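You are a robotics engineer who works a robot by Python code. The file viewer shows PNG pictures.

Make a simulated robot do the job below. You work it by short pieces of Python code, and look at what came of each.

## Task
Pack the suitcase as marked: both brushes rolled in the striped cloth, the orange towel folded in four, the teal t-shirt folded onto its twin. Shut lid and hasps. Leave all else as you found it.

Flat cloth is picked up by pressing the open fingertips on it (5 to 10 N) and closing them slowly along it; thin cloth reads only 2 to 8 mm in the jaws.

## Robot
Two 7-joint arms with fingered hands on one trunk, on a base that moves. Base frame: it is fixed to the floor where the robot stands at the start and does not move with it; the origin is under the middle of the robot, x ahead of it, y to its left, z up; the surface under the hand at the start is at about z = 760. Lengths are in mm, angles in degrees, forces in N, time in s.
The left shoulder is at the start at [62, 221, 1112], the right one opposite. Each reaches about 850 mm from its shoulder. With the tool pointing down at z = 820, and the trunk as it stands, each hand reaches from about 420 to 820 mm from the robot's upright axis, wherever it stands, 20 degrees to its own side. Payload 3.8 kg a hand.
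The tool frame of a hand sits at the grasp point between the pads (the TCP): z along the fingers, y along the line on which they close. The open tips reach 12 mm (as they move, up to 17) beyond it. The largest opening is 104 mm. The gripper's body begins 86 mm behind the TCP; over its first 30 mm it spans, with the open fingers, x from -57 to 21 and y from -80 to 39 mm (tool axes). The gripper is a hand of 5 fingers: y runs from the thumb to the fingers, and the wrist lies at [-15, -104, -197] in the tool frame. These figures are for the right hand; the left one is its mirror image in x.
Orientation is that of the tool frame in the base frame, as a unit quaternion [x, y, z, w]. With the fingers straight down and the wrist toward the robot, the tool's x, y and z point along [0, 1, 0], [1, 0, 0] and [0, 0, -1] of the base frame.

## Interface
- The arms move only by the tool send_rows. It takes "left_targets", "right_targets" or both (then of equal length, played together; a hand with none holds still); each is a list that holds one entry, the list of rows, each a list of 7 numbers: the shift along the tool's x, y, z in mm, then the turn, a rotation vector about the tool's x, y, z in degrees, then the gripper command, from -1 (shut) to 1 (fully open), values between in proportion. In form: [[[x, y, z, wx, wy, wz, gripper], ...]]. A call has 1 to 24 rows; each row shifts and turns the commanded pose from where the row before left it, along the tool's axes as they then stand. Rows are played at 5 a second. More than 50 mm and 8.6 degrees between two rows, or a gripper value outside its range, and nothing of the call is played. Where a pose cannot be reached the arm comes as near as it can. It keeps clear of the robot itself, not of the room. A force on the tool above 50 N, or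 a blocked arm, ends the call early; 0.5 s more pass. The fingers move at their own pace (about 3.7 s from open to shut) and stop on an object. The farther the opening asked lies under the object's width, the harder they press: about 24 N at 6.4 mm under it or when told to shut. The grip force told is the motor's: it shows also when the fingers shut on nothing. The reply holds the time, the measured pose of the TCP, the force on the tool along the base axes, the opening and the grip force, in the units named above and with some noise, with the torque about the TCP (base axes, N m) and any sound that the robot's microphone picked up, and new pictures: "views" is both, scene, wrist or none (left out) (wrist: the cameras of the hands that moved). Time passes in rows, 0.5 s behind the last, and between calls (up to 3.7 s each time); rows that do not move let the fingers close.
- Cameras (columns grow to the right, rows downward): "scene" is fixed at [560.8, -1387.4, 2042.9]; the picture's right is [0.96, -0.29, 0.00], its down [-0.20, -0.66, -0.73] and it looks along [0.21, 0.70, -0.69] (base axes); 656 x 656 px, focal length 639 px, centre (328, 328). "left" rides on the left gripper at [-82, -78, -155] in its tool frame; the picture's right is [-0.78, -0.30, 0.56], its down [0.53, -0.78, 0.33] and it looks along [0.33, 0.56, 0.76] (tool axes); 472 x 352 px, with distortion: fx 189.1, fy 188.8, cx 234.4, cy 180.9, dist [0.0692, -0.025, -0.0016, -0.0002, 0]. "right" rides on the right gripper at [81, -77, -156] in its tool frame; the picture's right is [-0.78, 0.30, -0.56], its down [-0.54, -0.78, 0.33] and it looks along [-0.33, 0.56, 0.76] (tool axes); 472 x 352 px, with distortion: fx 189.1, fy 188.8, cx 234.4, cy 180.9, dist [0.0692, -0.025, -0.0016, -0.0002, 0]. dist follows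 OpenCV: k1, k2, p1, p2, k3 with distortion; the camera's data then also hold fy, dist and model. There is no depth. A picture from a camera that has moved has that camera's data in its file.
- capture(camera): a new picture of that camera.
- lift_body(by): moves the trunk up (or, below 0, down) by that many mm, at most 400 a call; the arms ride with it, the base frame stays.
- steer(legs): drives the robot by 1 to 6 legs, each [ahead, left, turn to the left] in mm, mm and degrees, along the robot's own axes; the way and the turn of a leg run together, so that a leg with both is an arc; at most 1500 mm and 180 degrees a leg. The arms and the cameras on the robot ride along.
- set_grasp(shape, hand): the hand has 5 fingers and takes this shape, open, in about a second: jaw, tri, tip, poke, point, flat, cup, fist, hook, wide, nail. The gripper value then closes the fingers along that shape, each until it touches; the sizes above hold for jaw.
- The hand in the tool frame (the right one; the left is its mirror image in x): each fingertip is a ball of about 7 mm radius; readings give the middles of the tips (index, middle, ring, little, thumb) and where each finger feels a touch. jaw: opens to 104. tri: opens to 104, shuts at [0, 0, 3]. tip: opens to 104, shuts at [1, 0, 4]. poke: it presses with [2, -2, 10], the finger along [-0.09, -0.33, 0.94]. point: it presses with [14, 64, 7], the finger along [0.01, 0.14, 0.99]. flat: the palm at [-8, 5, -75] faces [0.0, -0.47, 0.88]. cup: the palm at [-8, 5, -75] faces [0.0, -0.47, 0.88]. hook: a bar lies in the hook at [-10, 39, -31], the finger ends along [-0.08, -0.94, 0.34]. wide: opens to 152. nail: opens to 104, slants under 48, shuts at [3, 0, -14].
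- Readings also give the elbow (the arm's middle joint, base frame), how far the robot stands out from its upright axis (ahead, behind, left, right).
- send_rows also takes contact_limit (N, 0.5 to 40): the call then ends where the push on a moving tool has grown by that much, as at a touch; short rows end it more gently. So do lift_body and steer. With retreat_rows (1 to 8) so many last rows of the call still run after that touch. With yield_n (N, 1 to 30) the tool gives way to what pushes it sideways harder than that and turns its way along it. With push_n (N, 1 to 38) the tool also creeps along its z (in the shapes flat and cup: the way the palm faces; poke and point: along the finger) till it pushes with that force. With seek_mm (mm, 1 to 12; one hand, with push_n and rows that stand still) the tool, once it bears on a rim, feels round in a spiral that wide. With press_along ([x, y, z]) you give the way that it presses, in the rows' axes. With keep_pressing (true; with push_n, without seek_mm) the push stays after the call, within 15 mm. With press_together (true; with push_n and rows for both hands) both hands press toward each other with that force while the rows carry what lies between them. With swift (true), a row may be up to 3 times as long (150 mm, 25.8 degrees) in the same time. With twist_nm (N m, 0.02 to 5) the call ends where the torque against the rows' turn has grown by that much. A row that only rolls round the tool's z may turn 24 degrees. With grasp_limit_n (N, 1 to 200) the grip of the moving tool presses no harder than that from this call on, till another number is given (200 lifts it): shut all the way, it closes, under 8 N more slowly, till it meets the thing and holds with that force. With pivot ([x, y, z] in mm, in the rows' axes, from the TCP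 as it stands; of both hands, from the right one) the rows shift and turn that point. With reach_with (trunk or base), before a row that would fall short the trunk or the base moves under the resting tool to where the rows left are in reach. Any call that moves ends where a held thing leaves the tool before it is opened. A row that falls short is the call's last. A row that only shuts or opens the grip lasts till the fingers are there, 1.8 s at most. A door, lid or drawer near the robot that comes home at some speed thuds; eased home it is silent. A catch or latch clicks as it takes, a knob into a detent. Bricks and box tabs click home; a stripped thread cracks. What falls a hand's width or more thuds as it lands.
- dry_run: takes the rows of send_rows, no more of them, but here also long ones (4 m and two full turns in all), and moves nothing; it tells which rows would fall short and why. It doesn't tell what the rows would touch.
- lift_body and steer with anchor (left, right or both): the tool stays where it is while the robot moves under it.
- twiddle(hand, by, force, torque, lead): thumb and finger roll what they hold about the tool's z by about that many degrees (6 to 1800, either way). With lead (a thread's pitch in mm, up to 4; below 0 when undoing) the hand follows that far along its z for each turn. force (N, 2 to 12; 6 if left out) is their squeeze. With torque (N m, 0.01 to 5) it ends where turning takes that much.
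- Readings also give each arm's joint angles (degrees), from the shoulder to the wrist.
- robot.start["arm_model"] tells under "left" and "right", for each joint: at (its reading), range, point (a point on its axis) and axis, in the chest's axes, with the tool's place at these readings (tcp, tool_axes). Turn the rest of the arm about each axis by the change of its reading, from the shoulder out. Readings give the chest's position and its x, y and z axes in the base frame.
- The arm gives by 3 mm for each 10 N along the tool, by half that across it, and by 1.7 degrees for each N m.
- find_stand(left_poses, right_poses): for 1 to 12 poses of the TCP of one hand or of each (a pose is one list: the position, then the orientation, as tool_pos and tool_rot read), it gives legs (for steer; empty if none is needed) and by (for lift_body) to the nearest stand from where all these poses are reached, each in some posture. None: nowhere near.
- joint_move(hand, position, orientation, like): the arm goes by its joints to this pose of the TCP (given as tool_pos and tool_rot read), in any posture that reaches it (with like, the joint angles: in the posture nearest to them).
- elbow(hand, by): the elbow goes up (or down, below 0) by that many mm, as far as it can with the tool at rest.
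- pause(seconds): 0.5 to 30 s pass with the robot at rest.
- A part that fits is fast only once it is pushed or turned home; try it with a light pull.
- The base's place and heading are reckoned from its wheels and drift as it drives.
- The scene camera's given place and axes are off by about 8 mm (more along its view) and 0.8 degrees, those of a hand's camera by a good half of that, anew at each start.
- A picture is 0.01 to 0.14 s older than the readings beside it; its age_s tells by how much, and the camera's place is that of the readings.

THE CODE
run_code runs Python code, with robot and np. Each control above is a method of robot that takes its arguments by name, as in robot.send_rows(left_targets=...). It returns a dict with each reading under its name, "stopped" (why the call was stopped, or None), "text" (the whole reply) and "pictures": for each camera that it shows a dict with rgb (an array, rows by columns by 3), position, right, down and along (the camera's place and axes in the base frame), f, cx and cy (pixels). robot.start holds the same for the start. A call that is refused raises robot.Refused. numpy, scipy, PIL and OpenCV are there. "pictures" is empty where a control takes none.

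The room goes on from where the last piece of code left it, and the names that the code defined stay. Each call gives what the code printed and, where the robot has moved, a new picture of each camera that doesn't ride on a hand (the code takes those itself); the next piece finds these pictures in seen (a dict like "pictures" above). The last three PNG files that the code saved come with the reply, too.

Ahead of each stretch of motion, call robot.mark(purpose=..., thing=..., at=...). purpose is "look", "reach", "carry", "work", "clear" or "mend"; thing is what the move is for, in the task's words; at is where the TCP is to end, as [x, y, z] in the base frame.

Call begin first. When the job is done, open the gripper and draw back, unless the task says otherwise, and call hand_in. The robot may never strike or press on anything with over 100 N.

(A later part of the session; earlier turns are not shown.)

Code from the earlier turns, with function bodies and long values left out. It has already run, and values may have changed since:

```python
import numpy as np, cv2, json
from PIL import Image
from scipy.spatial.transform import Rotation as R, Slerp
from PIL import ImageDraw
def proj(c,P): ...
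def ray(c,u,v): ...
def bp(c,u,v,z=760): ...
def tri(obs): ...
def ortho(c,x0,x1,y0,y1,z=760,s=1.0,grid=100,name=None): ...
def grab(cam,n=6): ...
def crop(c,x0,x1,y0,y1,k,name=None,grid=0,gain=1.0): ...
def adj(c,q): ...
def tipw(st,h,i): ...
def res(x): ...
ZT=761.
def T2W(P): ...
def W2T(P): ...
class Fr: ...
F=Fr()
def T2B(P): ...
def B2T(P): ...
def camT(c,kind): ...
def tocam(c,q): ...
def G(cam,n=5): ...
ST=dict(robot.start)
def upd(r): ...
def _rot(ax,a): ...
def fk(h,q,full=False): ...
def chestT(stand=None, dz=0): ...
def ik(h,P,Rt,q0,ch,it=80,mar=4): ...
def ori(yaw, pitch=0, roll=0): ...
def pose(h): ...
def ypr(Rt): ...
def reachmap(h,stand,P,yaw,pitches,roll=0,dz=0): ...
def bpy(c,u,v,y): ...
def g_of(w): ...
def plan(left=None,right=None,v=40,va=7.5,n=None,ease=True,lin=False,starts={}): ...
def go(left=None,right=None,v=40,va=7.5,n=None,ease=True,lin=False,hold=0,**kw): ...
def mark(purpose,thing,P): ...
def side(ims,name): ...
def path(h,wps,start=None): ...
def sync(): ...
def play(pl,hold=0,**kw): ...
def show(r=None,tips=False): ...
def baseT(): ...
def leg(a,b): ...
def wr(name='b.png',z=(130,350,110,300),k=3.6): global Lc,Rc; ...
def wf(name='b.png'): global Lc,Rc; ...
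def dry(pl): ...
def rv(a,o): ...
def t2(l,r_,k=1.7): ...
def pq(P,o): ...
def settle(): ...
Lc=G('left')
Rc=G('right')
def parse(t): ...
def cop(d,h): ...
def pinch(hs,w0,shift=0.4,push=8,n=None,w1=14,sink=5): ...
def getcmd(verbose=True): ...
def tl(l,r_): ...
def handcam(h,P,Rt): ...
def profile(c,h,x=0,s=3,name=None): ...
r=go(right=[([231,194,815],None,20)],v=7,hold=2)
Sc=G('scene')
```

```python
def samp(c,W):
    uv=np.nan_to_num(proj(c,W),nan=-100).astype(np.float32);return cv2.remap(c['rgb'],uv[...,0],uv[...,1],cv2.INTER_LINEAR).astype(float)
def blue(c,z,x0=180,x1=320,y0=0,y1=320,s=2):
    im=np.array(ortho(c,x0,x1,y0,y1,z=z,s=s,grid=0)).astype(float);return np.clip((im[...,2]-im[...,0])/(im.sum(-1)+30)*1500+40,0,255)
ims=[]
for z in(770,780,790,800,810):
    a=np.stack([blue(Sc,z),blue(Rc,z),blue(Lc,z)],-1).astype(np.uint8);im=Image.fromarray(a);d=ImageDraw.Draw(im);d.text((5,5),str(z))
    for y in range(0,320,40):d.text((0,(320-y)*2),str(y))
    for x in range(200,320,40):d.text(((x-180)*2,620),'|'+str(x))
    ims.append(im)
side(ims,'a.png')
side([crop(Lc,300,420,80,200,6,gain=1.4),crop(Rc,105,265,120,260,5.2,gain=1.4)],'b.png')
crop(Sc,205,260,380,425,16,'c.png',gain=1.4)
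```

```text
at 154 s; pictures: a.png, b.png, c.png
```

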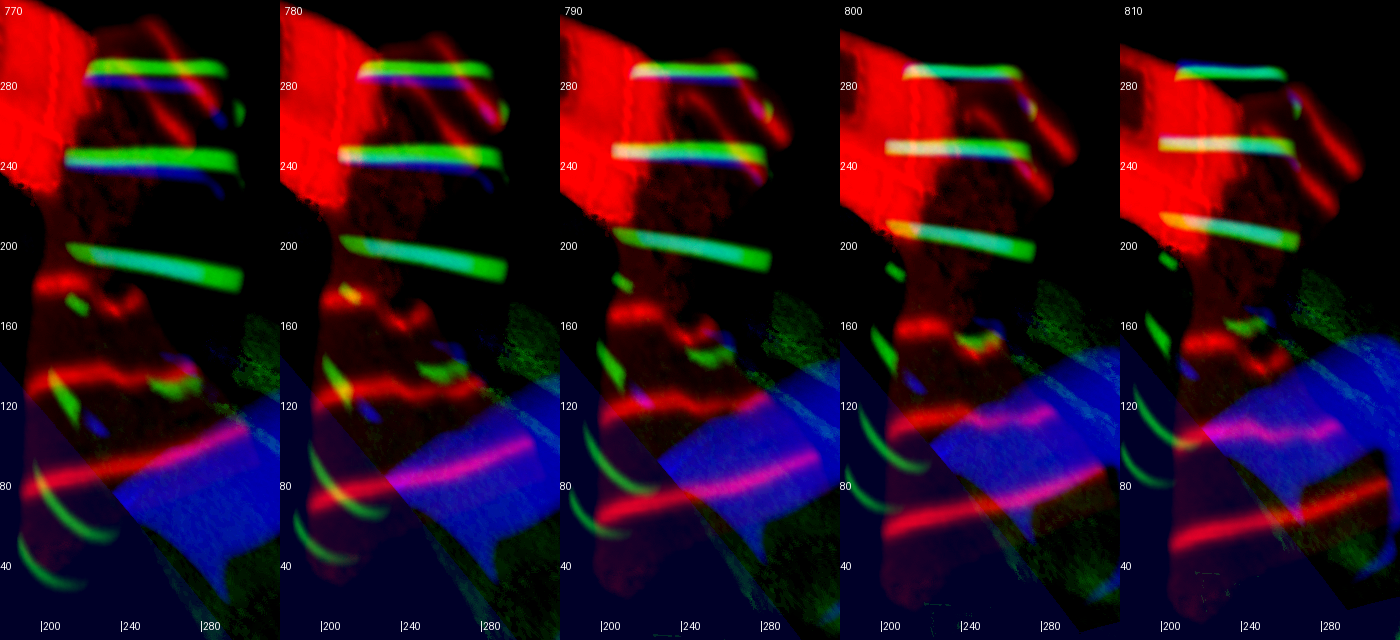

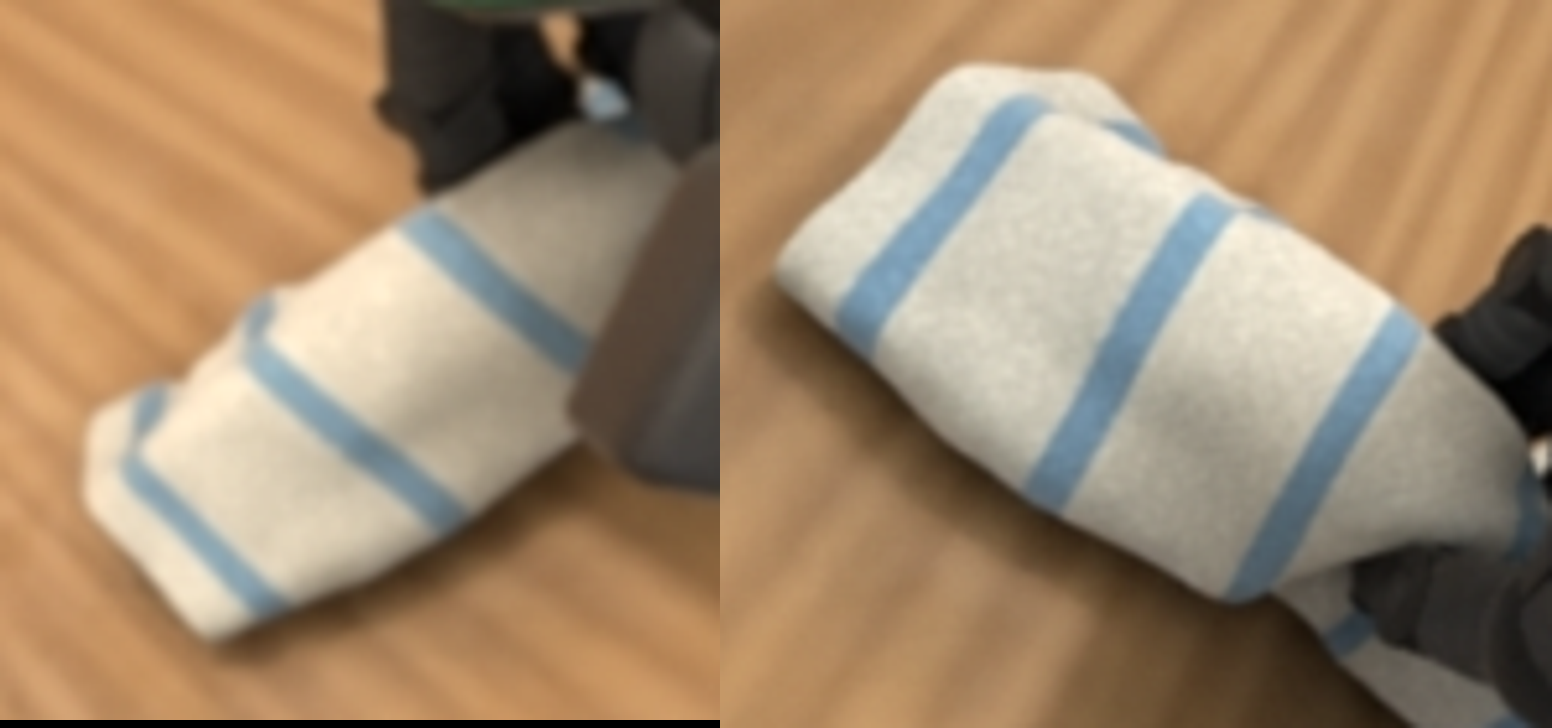

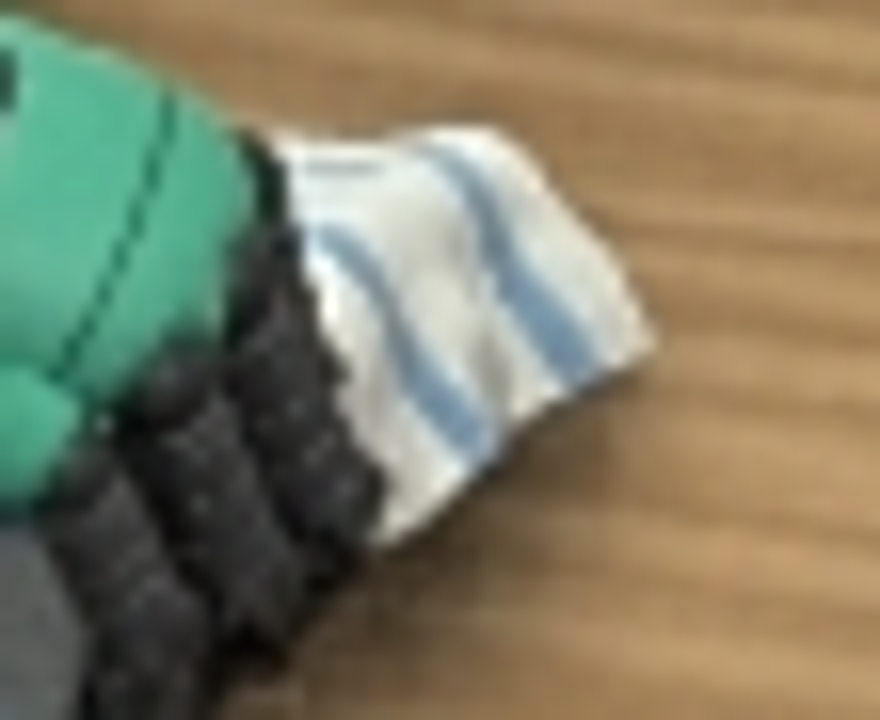

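```python
mark('mend','rolled brushes',[235,205,850])
r=go(right=[([231,194,795],None,20)],v=7)
r=go(right=[([232,194,795],None,60),([235,200,820],None,80),([240,205,852],(10,0),84)],n=11,ease=False,grasp_limit_n=200);show(r)
wf('b.png');Sc=G('scene');crop(Sc,130,290,350,500,5.5,'a.png',gain=1.3)
side([ortho(Lc,140,340,0,330,z=780,s=2.6,grid=20),ortho(Rc,140,340,0,330,z=780,s=2.6,grid=20),ortho(Sc,140,340,0,330,z=780,s=2.6,grid=20)],'c.png')
```

```text
L [199.9 400.4 938.8] ypr [-10.1   0.1   0.2] w 82.2 gf 0.0 F [-0.3 -0.1 -0.1] q [60, 63, -40, 117, 59, -78, 33]
R [241.3 205.2 852.2] ypr [10.1 -0.1 -0.2] w 85.2 gf 0.0 F [-0.3  0.1 -0.1] q [61, 8, -53, 89, 20, -87, 43]
t 158.0 stopped None {}
at 158 s; pictures: scene, b.png, a.png, c.png
```

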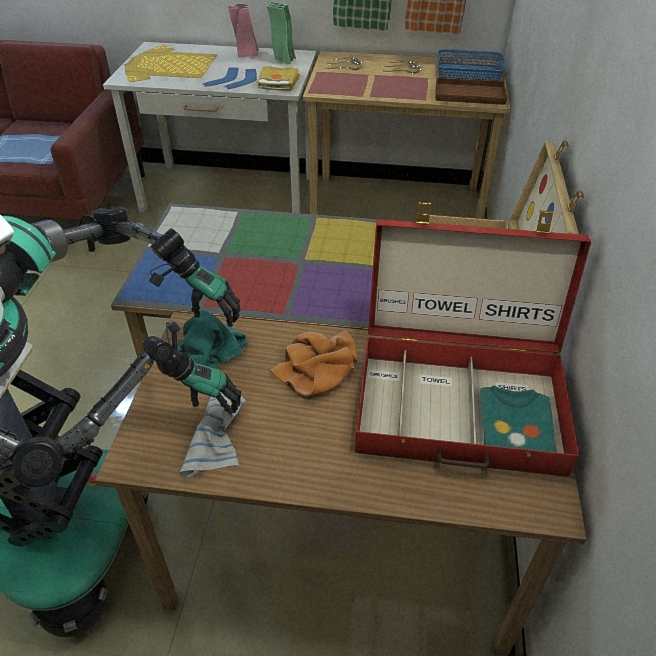

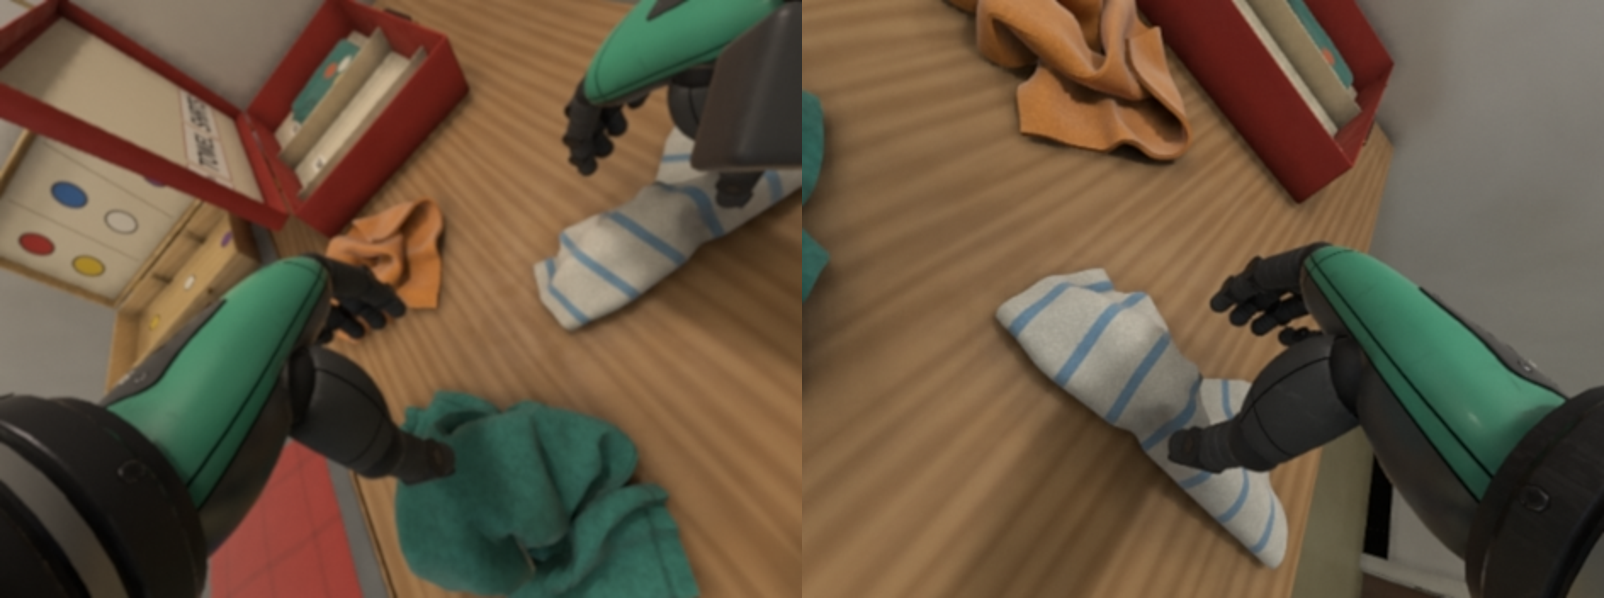

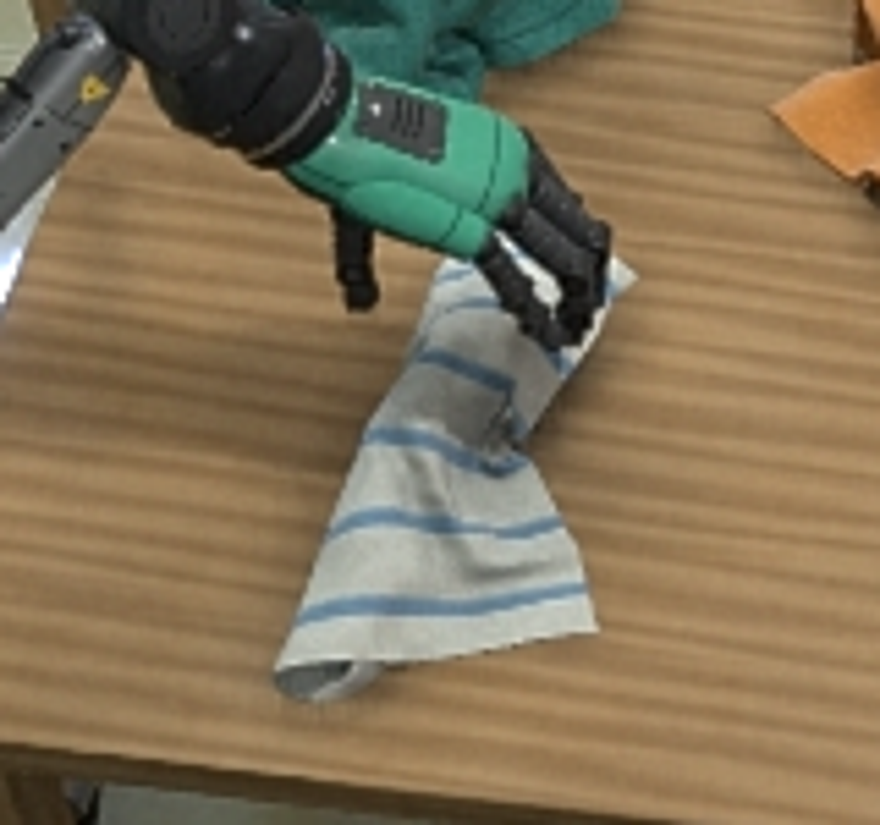

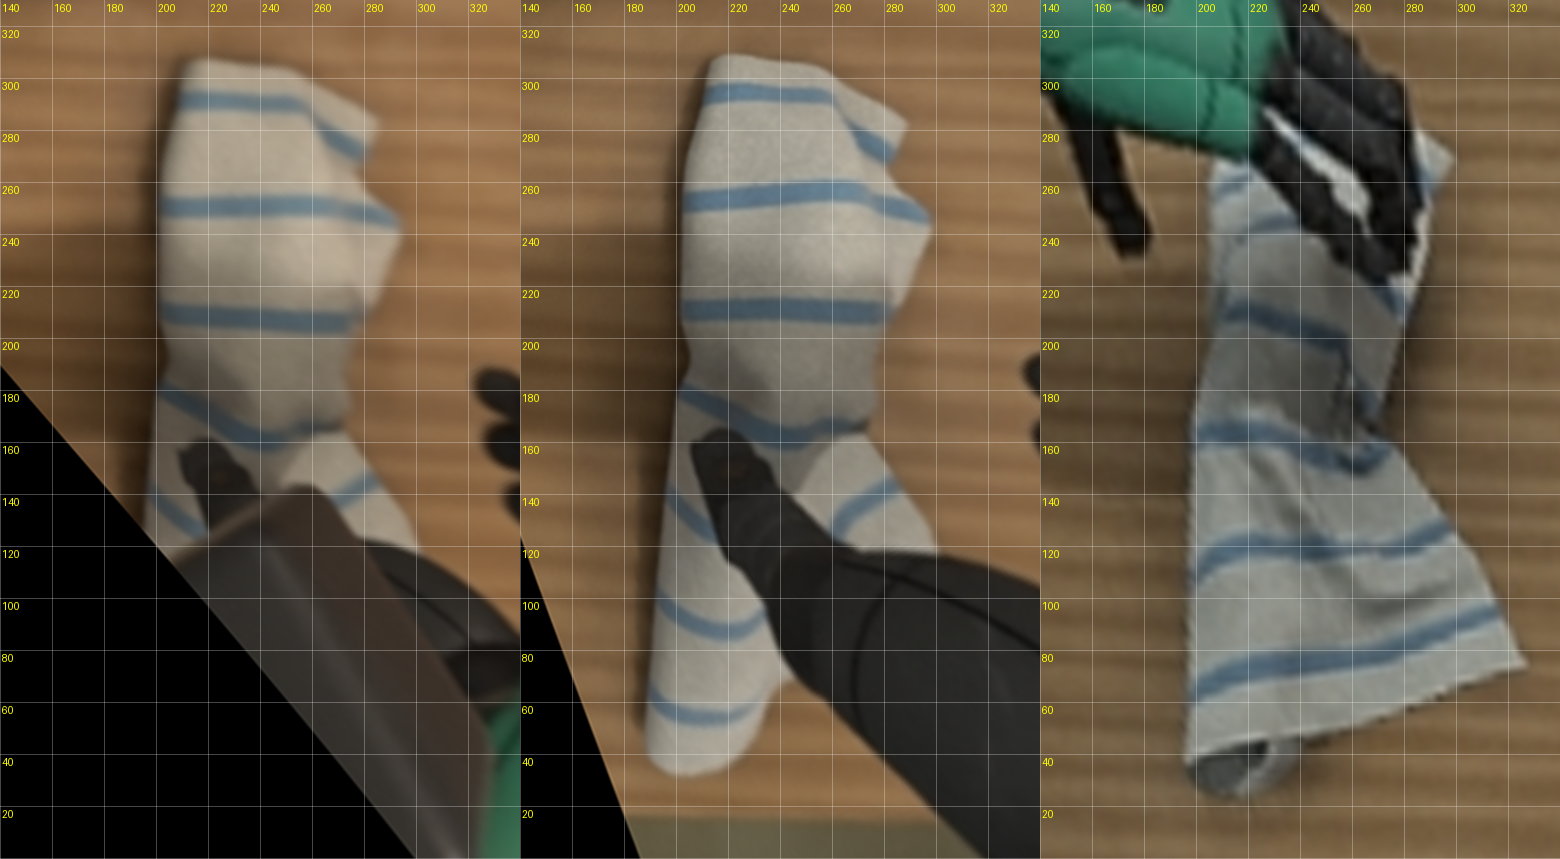

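```python
mark('mend','rolled brushes',[238,242,778])
r=go(right=[([239,238,830],(-3,0),84),([238,242,792],(-5,0),84)],v=18)
r=go(right=[([238,242,777.5],(-5,0),84)],v=4,contact_limit=4);show(r)
r=go(right=[(None,None,0)],n=12,ease=False,hold=4,grasp_limit_n=18);show(r,True)
wf('b.png');Sc=G('scene');crop(Sc,130,290,350,500,5.5,'a.png',gain=1.3)
```

```text
L [199.6 400.3 939.7] ypr [-10.1   0.1   0.2] w 82.2 gf 0.1 F [-0.2 -0.1 -0.1] q [60, 63, -40, 117, 59, -78, 33]
R [239.1 242.4 779.6] ypr [-4.8  0.1  0.2] w 85.9 gf 0.2 F [-0.5 -0.2  3.2] q [58, -1, -59, 76, 7, -84, 61]
t 161.3 stopped None {'right_touch': [None, [-7.4, 49.9, 12.3], None, None, None]}
L [199.7 400.6 939.5] ypr [-10.1   0.1   0.2] w 82.2 gf 0.1 F [-0.1 -0.  -0.1] q [60, 63, -40, 117, 59, -78, 33]
   tips [[-6.0, 46.9, 4.3], [11.4, 47.9, 3.7], [26.3, 47.9, -0.3], [43.2, 48.1, -14.6], [-0.1, -48.6, 3.7]]
R [238.6 242.8 778.6] ypr [-4.8 -0.1  0.2] w 11.5 gf 18.5 F [-0.4  0.8  1.9] q [58, -1, -59, 76, 7, -84, 61]
   tips [[4.4, 9.6, 3.1], [-10.4, 10.9, 2.0], [-28.1, 12.7, -1.0], [-43.0, 12.1, -12.0], [1.5, -4.2, 0.5]]
t 166.9 stopped None {'left_mean force': [-0.21, 0.06, -0.14], 'right_mean force': [0.35, 0.04, 2.54], 'right_touch': [[8.7, 11.7, 11.1], [-11.1, 6.4, 0.3], None, None, None]}
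at 167 s; pictures: scene, b.png, a.png
```

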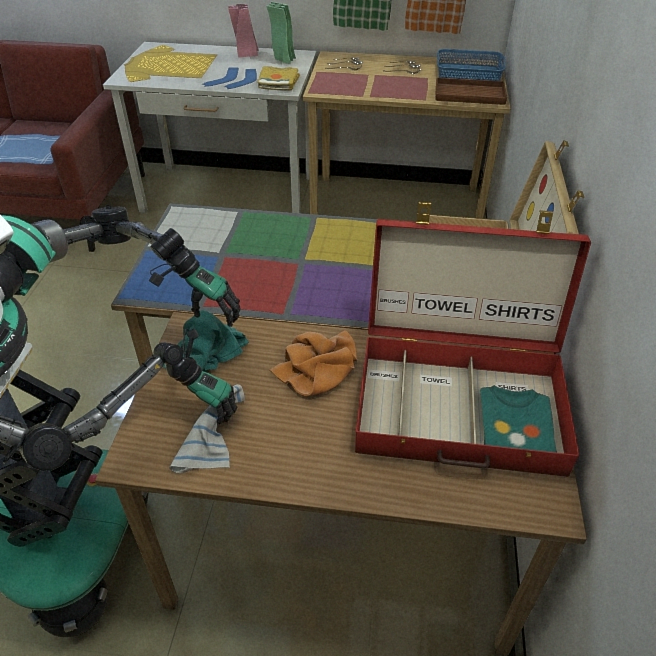

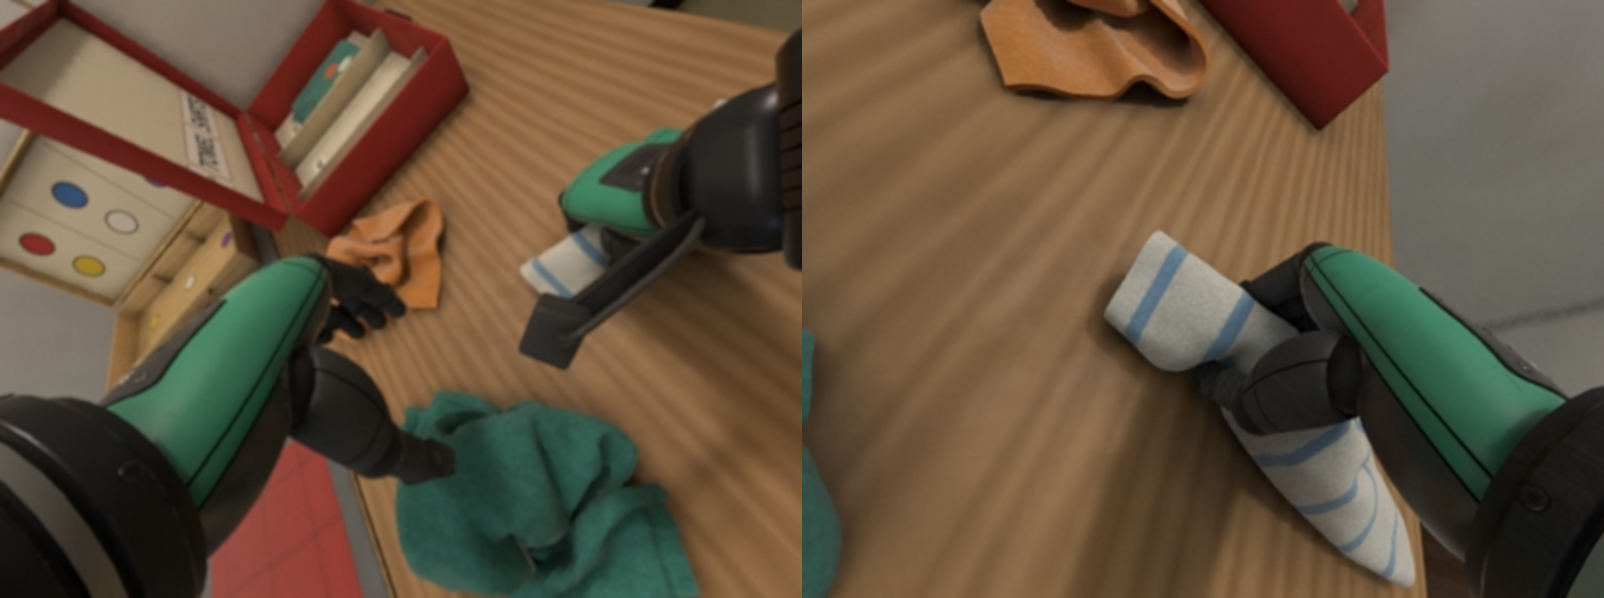

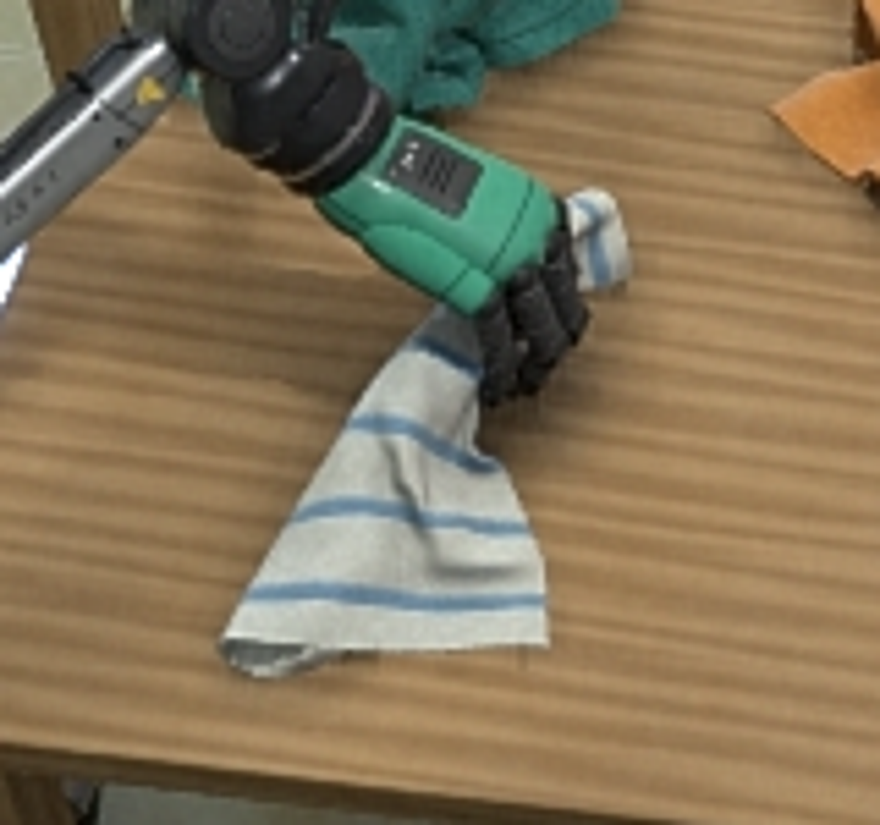

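```python
getcmd(False)
mark('carry','rolled brushes',[238,242,860])
r=go(right=[([238,242,808],None,0)],v=6,hold=3);show(r,True);print(F.R.inv().apply(ST['right_wrist_torque'])*1000)
wf('b.png');Sc=G('scene');crop(Sc,130,290,350,500,5.5,'a.png',gain=1.3)
```

```text
L [200.  400.4 939.4] ypr [-10.1   0.1   0.2] w 82.2 gf 0.0 F [-0.2 -0.1 -0.1] q [60, 63, -40, 117, 59, -78, 33]
   tips [[-6.0, 46.9, 4.3], [11.4, 47.9, 3.7], [26.3, 47.9, -0.3], [43.2, 48.1, -14.6], [-0.1, -48.6, 3.7]]
R [239.4 241.2 807.6] ypr [-4.9 -0.1  0.2] w 5.6 gf 17.7 F [-0.3 -0.  -0.8] q [60, -1, -57, 78, 8, -88, 60]
   tips [[7.3, 11.5, 4.4], [-10.9, 8.3, 2.7], [-26.8, 9.0, -0.9], [-43.0, 7.1, -12.5], [1.5, -3.4, 0.7]]
t 169.5 stopped None {'left_mean force': [-0.23, 0.05, -0.08], 'right_mean force': [-0.19, 0.15, -0.87], 'right_touch': [None, [-11.1, 3.7, -0.8], None, None, None]}
[ 41.4 -91.  -10. ]
at 170 s; pictures: scene, b.png, a.png
```

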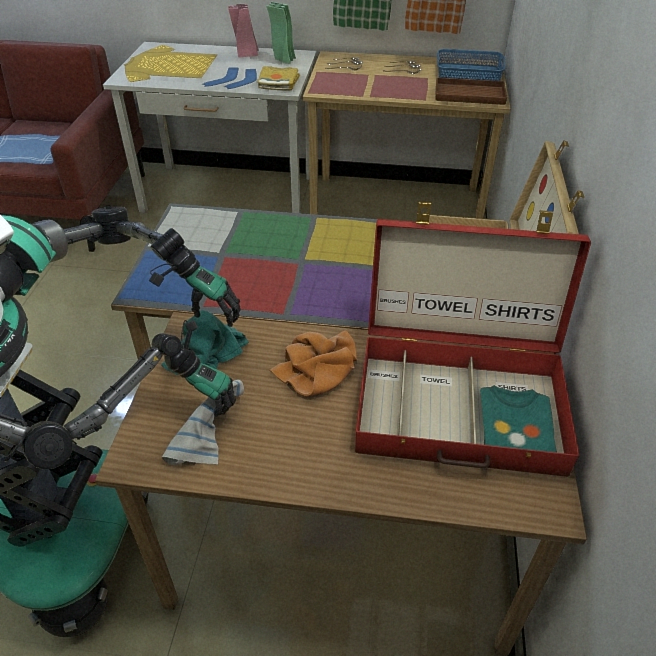

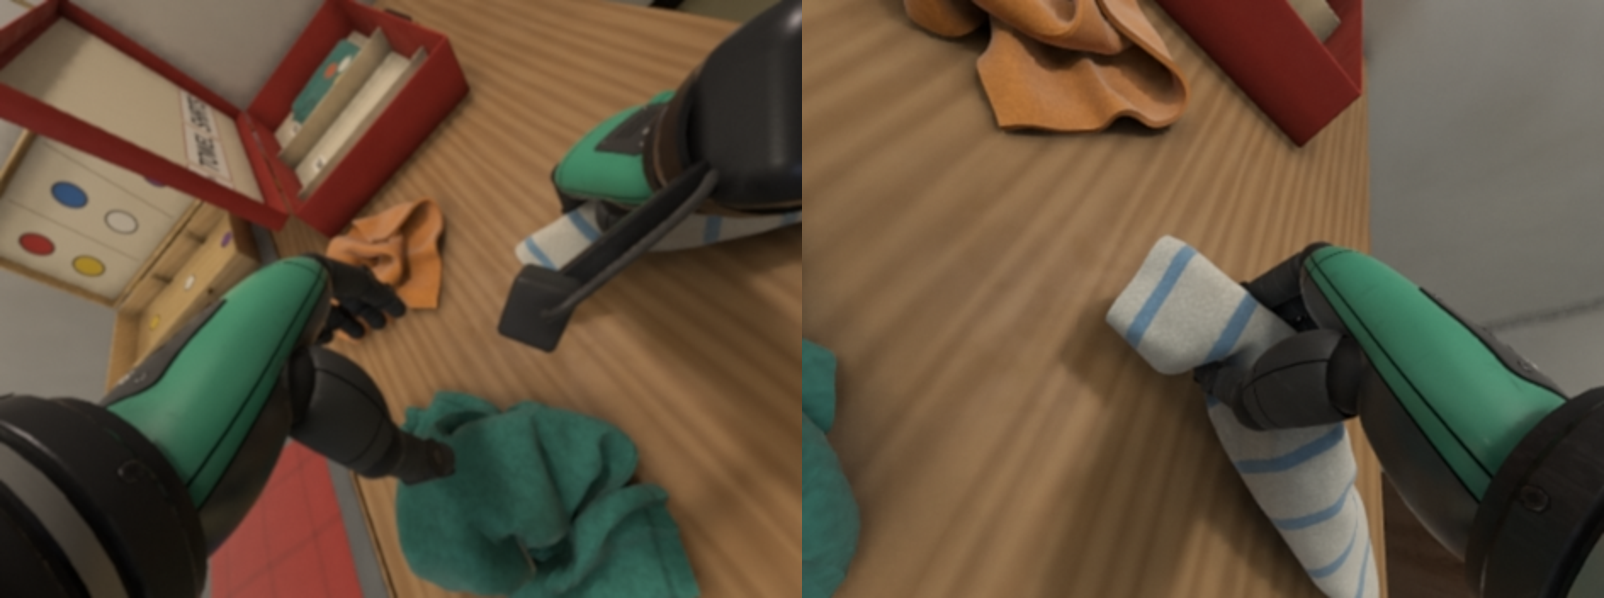

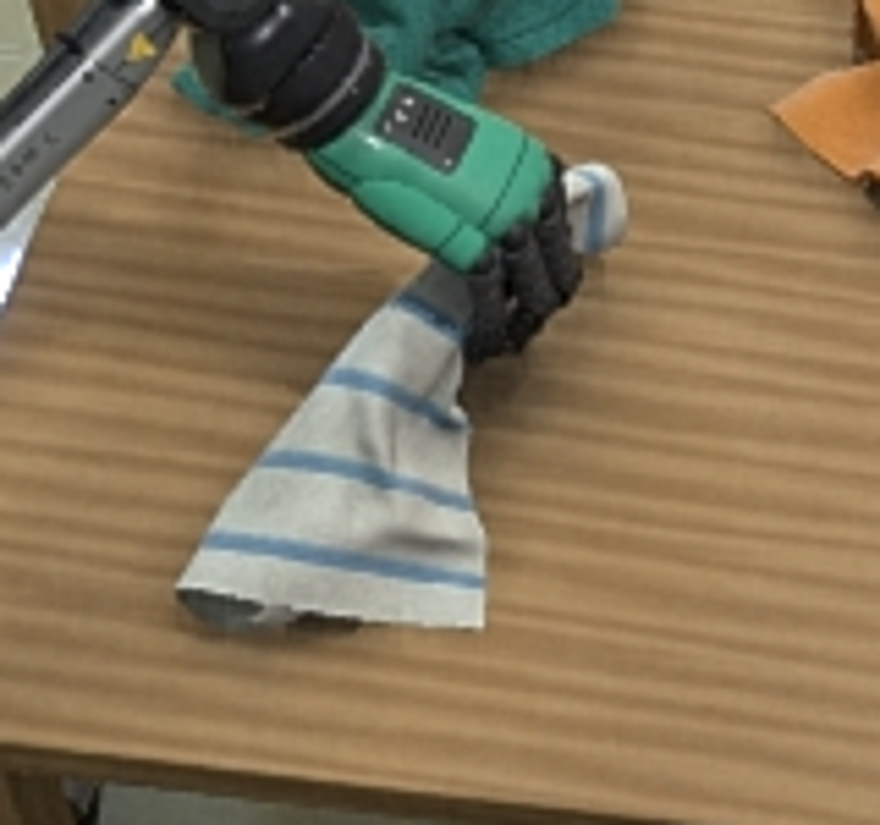

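```python
def ru(a,o): return R.from_euler('x',a,degrees=True)*(o if isinstance(o,R) else ori(*o))
r=go(right=[([238,235,875],ru(-8,(0,0)),0)],v=9,hold=3);show(r,True);print(F.R.inv().apply(ST['right_wrist_torque'])*1000)
wf('b.png');Sc=G('scene');crop(Sc,120,280,330,480,5.5,'a.png',gain=1.3)
```

```text
L [200.  400.4 939.4] ypr [-10.1   0.1   0.2] w 82.2 gf 0.0 F [-0.2 -0.1 -0.3] q [60, 63, -40, 117, 59, -78, 33]
   tips [[-6.0, 46.9, 4.3], [11.4, 47.9, 3.7], [26.3, 47.9, -0.3], [43.2, 48.1, -14.6], [-0.1, -48.6, 3.7]]
R [238.5 234.6 874.3] ypr [ 0.  -0.  -8.1] w 5.6 gf 18.2 F [-0.1  0.5 -0.6] q [70, -2, -60, 79, 16, -97, 54]
   tips [[7.3, 11.5, 4.4], [-11.5, 7.7, 2.5], [-28.1, 8.4, -0.3], [-43.0, 7.1, -12.5], [1.5, -3.4, 0.7]]
t 172.0 stopped None {'left_mean force': [-0.23, 0.06, -0.17], 'right_mean force': [0.05, 0.35, -0.65], 'right_touch': [None, [-10.0, 2.0, -1.1], None, None, None]}
[-29.  -57.1 -40. ]
at 172 s; pictures: scene, b.png, a.png
```

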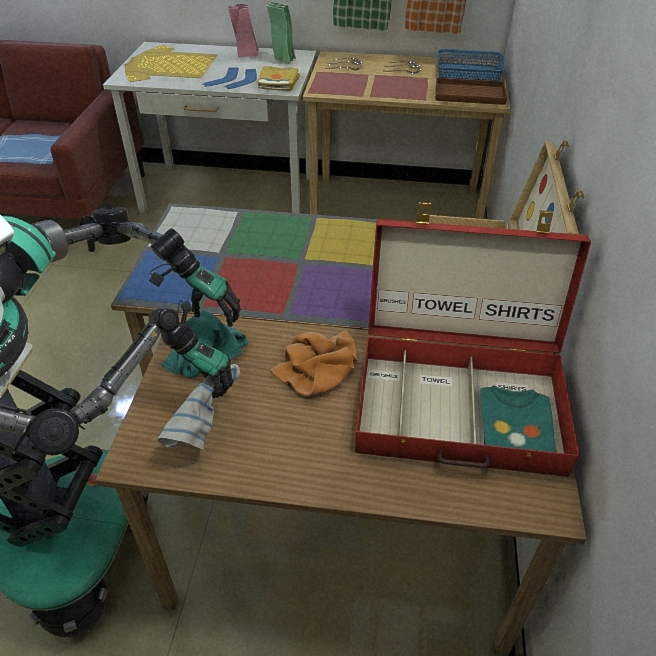

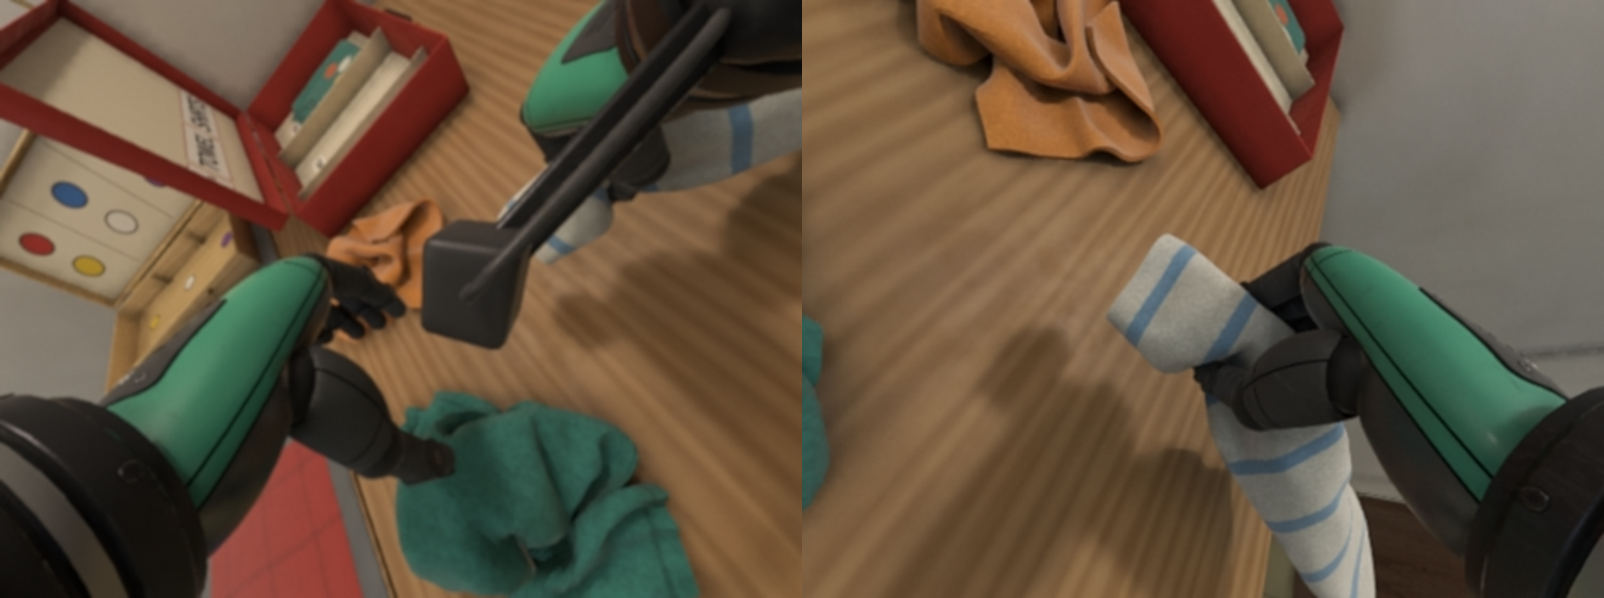

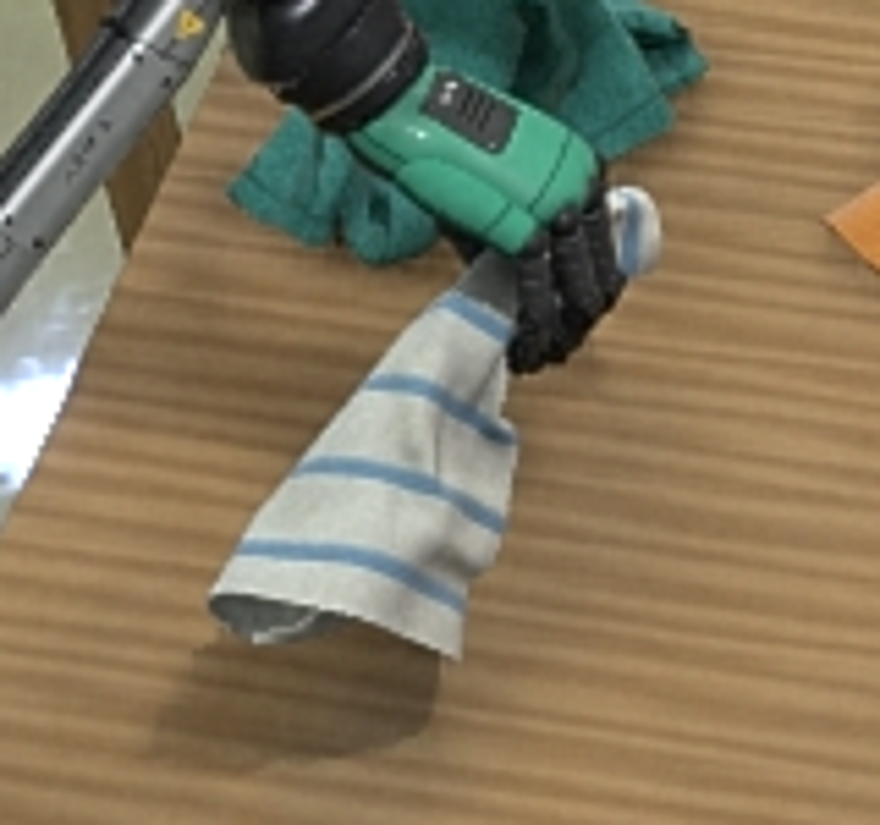

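```python
RollR=(Rc,pose('right'))
a=baseT();wp=[a,(-290,-290,45),(164,-350,90),(390,-320,90)]
legs=[leg(wp[i],wp[i+1]) for i in range(3)];print(legs)
mark('carry','rolled brushes',[319,261,875])
r=upd(robot.steer(legs=legs));sync();show(r);print(baseT(),ST['stands out'])
wf('b.png');Sc=G('scene')
side([ortho(Lc,-50,750,-50,650,z=ZT,s=1,grid=50),ortho(Rc,-50,750,-50,650,z=ZT,s=1,grid=50)],'a.png')
```

```text
[[-126.22991248835035, -451.8734436879111, 45.55], [121.40181615310966, -453.98093473363144, 45.0], [30.000000000000014, -226.0, 0.0]]
L [171.8 200.5 939.5] ypr [78.2  0.1  0.3] w 82.2 gf 0.0 F [ 0.4 -0.1 -0.1] q [60, 63, -40, 117, 59, -78, 33]
R [338.5 234.4 874.1] ypr [88.5 -0.1 -8.1] w 2.2 gf 18.4 F [ 0.  -0.3 -0.6] q [70, -2, -60, 79, 16, -97, 54]
t 200.1 stopped None {}
(np.float64(393.95213779593263), np.float64(-346.51840229057746), np.float64(87.85)) [630.0, 370.0, 550.0, 340.0]
at 203 s; pictures: scene, b.png, a.png
```

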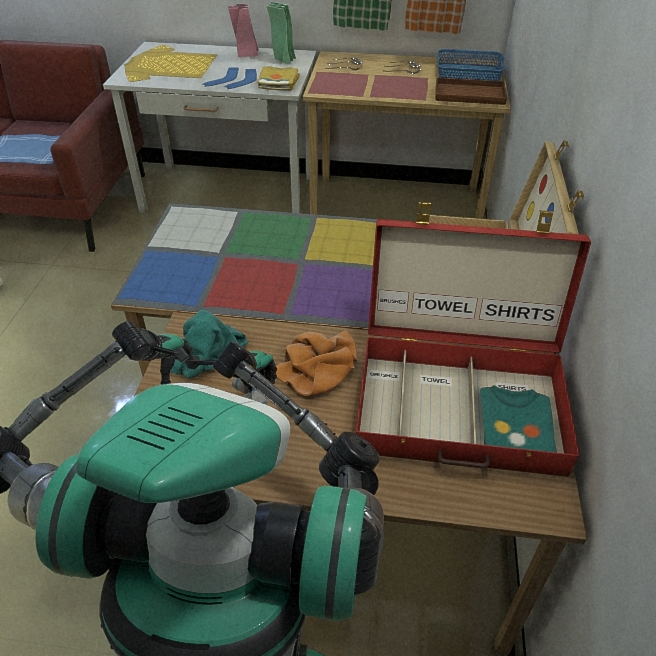

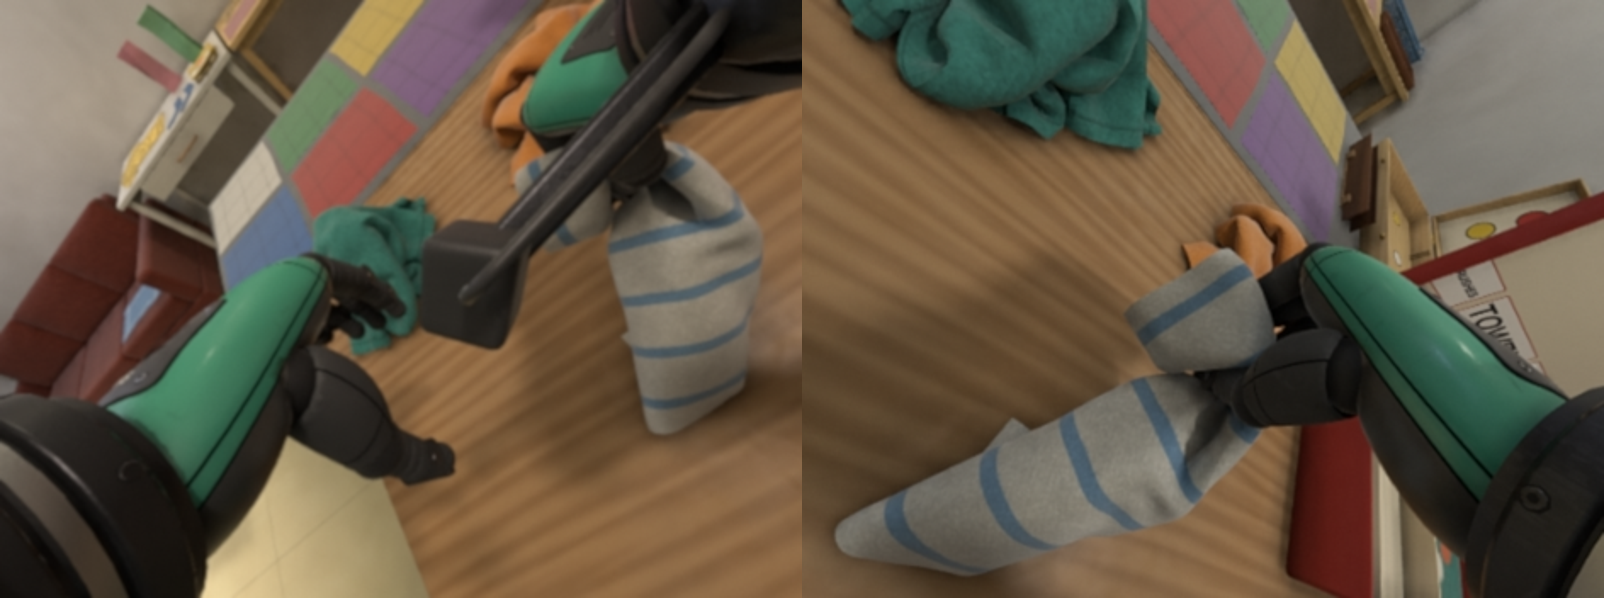

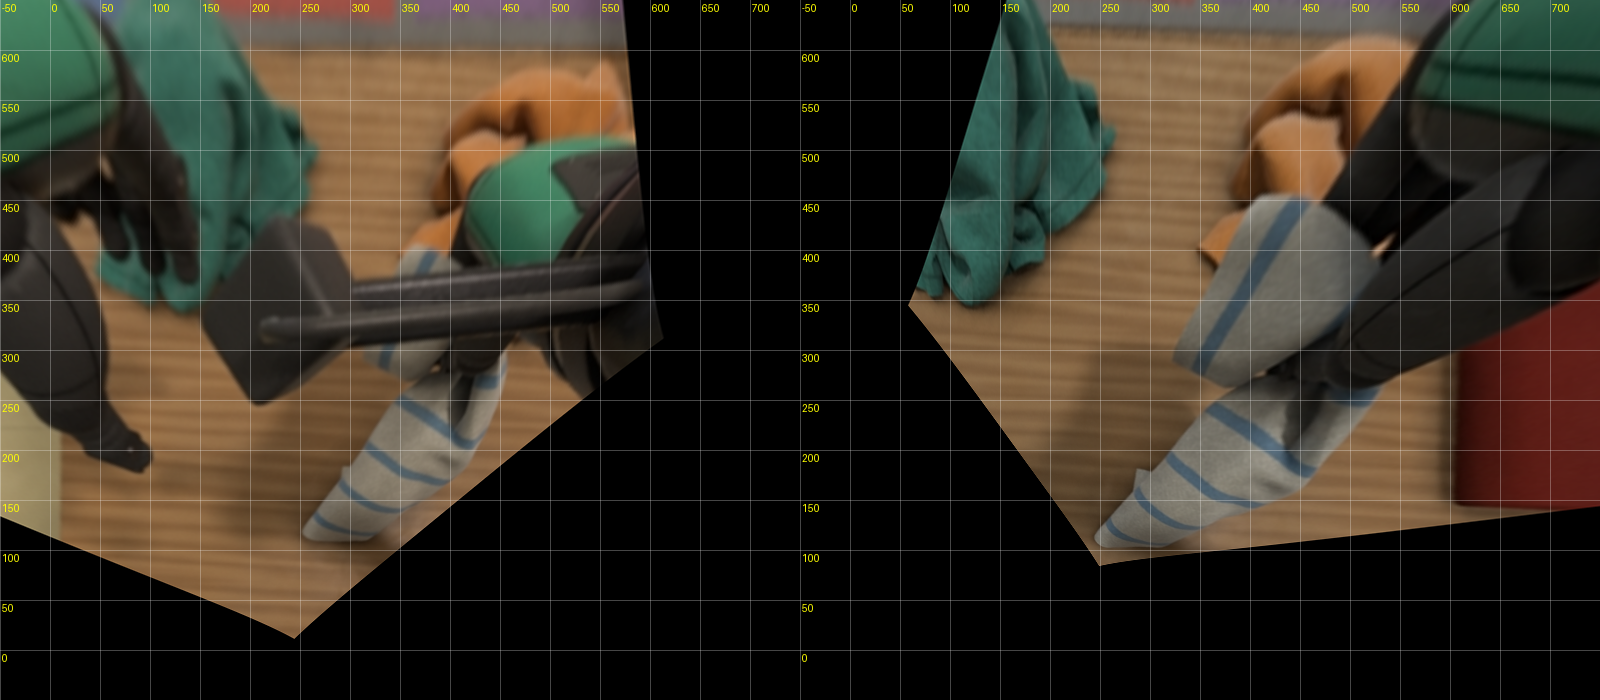

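```python
print(r['text'])
side([crop(Lc,290,472,60,270,4,gain=1.5),crop(Rc,10,290,130,352,3.2,gain=1.5)],'a.png')
crop(Sc,60,400,280,656,3,'b.png',gain=1.3)
```

```text
clock: 200.1
left_tool_pos: [531.4, -309.6, 939.5]
left_tool_rot: [0.311, 0.95, 0.002, -0.002]
left_contact_force: [0.3, -0.3, -0.1]
left_wrist_torque: [0.05, 0.04, 0.02]
left_width: 82.2
left_finger_force: 0.0
left_shape: jaw
left_fingertips: [[-6.0, 46.9, 4.3], [11.4, 47.9, 3.7], [26.3, 47.9, -0.3], [43.2, 48.1, -14.6], [-0.1, -48.6, 3.7]]
left_joint angles: [60.1, 62.8, -39.5, 116.6, 59.2, -78.4, 33.4]
left_elbow: [172.0, -514.0, 1032.9]
right_tool_pos: [697.2, -347.7, 874.1]
right_tool_rot: [0.224, 0.972, -0.017, 0.069]
right_contact_force: [-0.1, -0.3, -0.6]
right_wrist_torque: [0.07, -0.02, -0.01]
right_width: 2.2
right_finger_force: 18.4
right_shape: jaw
right_fingertips: [[5.5, 11.1, 4.8], [-11.8, 5.5, 1.4], [-27.0, 7.3, -1.2], [-42.9, 5.7, -11.0], [2.4, -1.9, 0.3]]
right_joint angles: [70.3, -1.6, -60.5, 79.0, 15.6, -97.0, 53.5]
right_elbow: [818.9, -694.9, 978.9]
trunk travel left (down, up): [-194.0, 263.0]
robot x, y, heading: [507.2, -899.5, 63.4]
stands out: [630.0, 370.0, 550.0, 340.0]
chest position: [519.2, -877.5, 1119.5]
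chest axes: [[0.4424, 0.8785, -0.1806], [-0.893, 0.45, 0.0013], [0.0824, 0.1607, 0.9836]]
at 203 s; pictures: a.png, b.png
```

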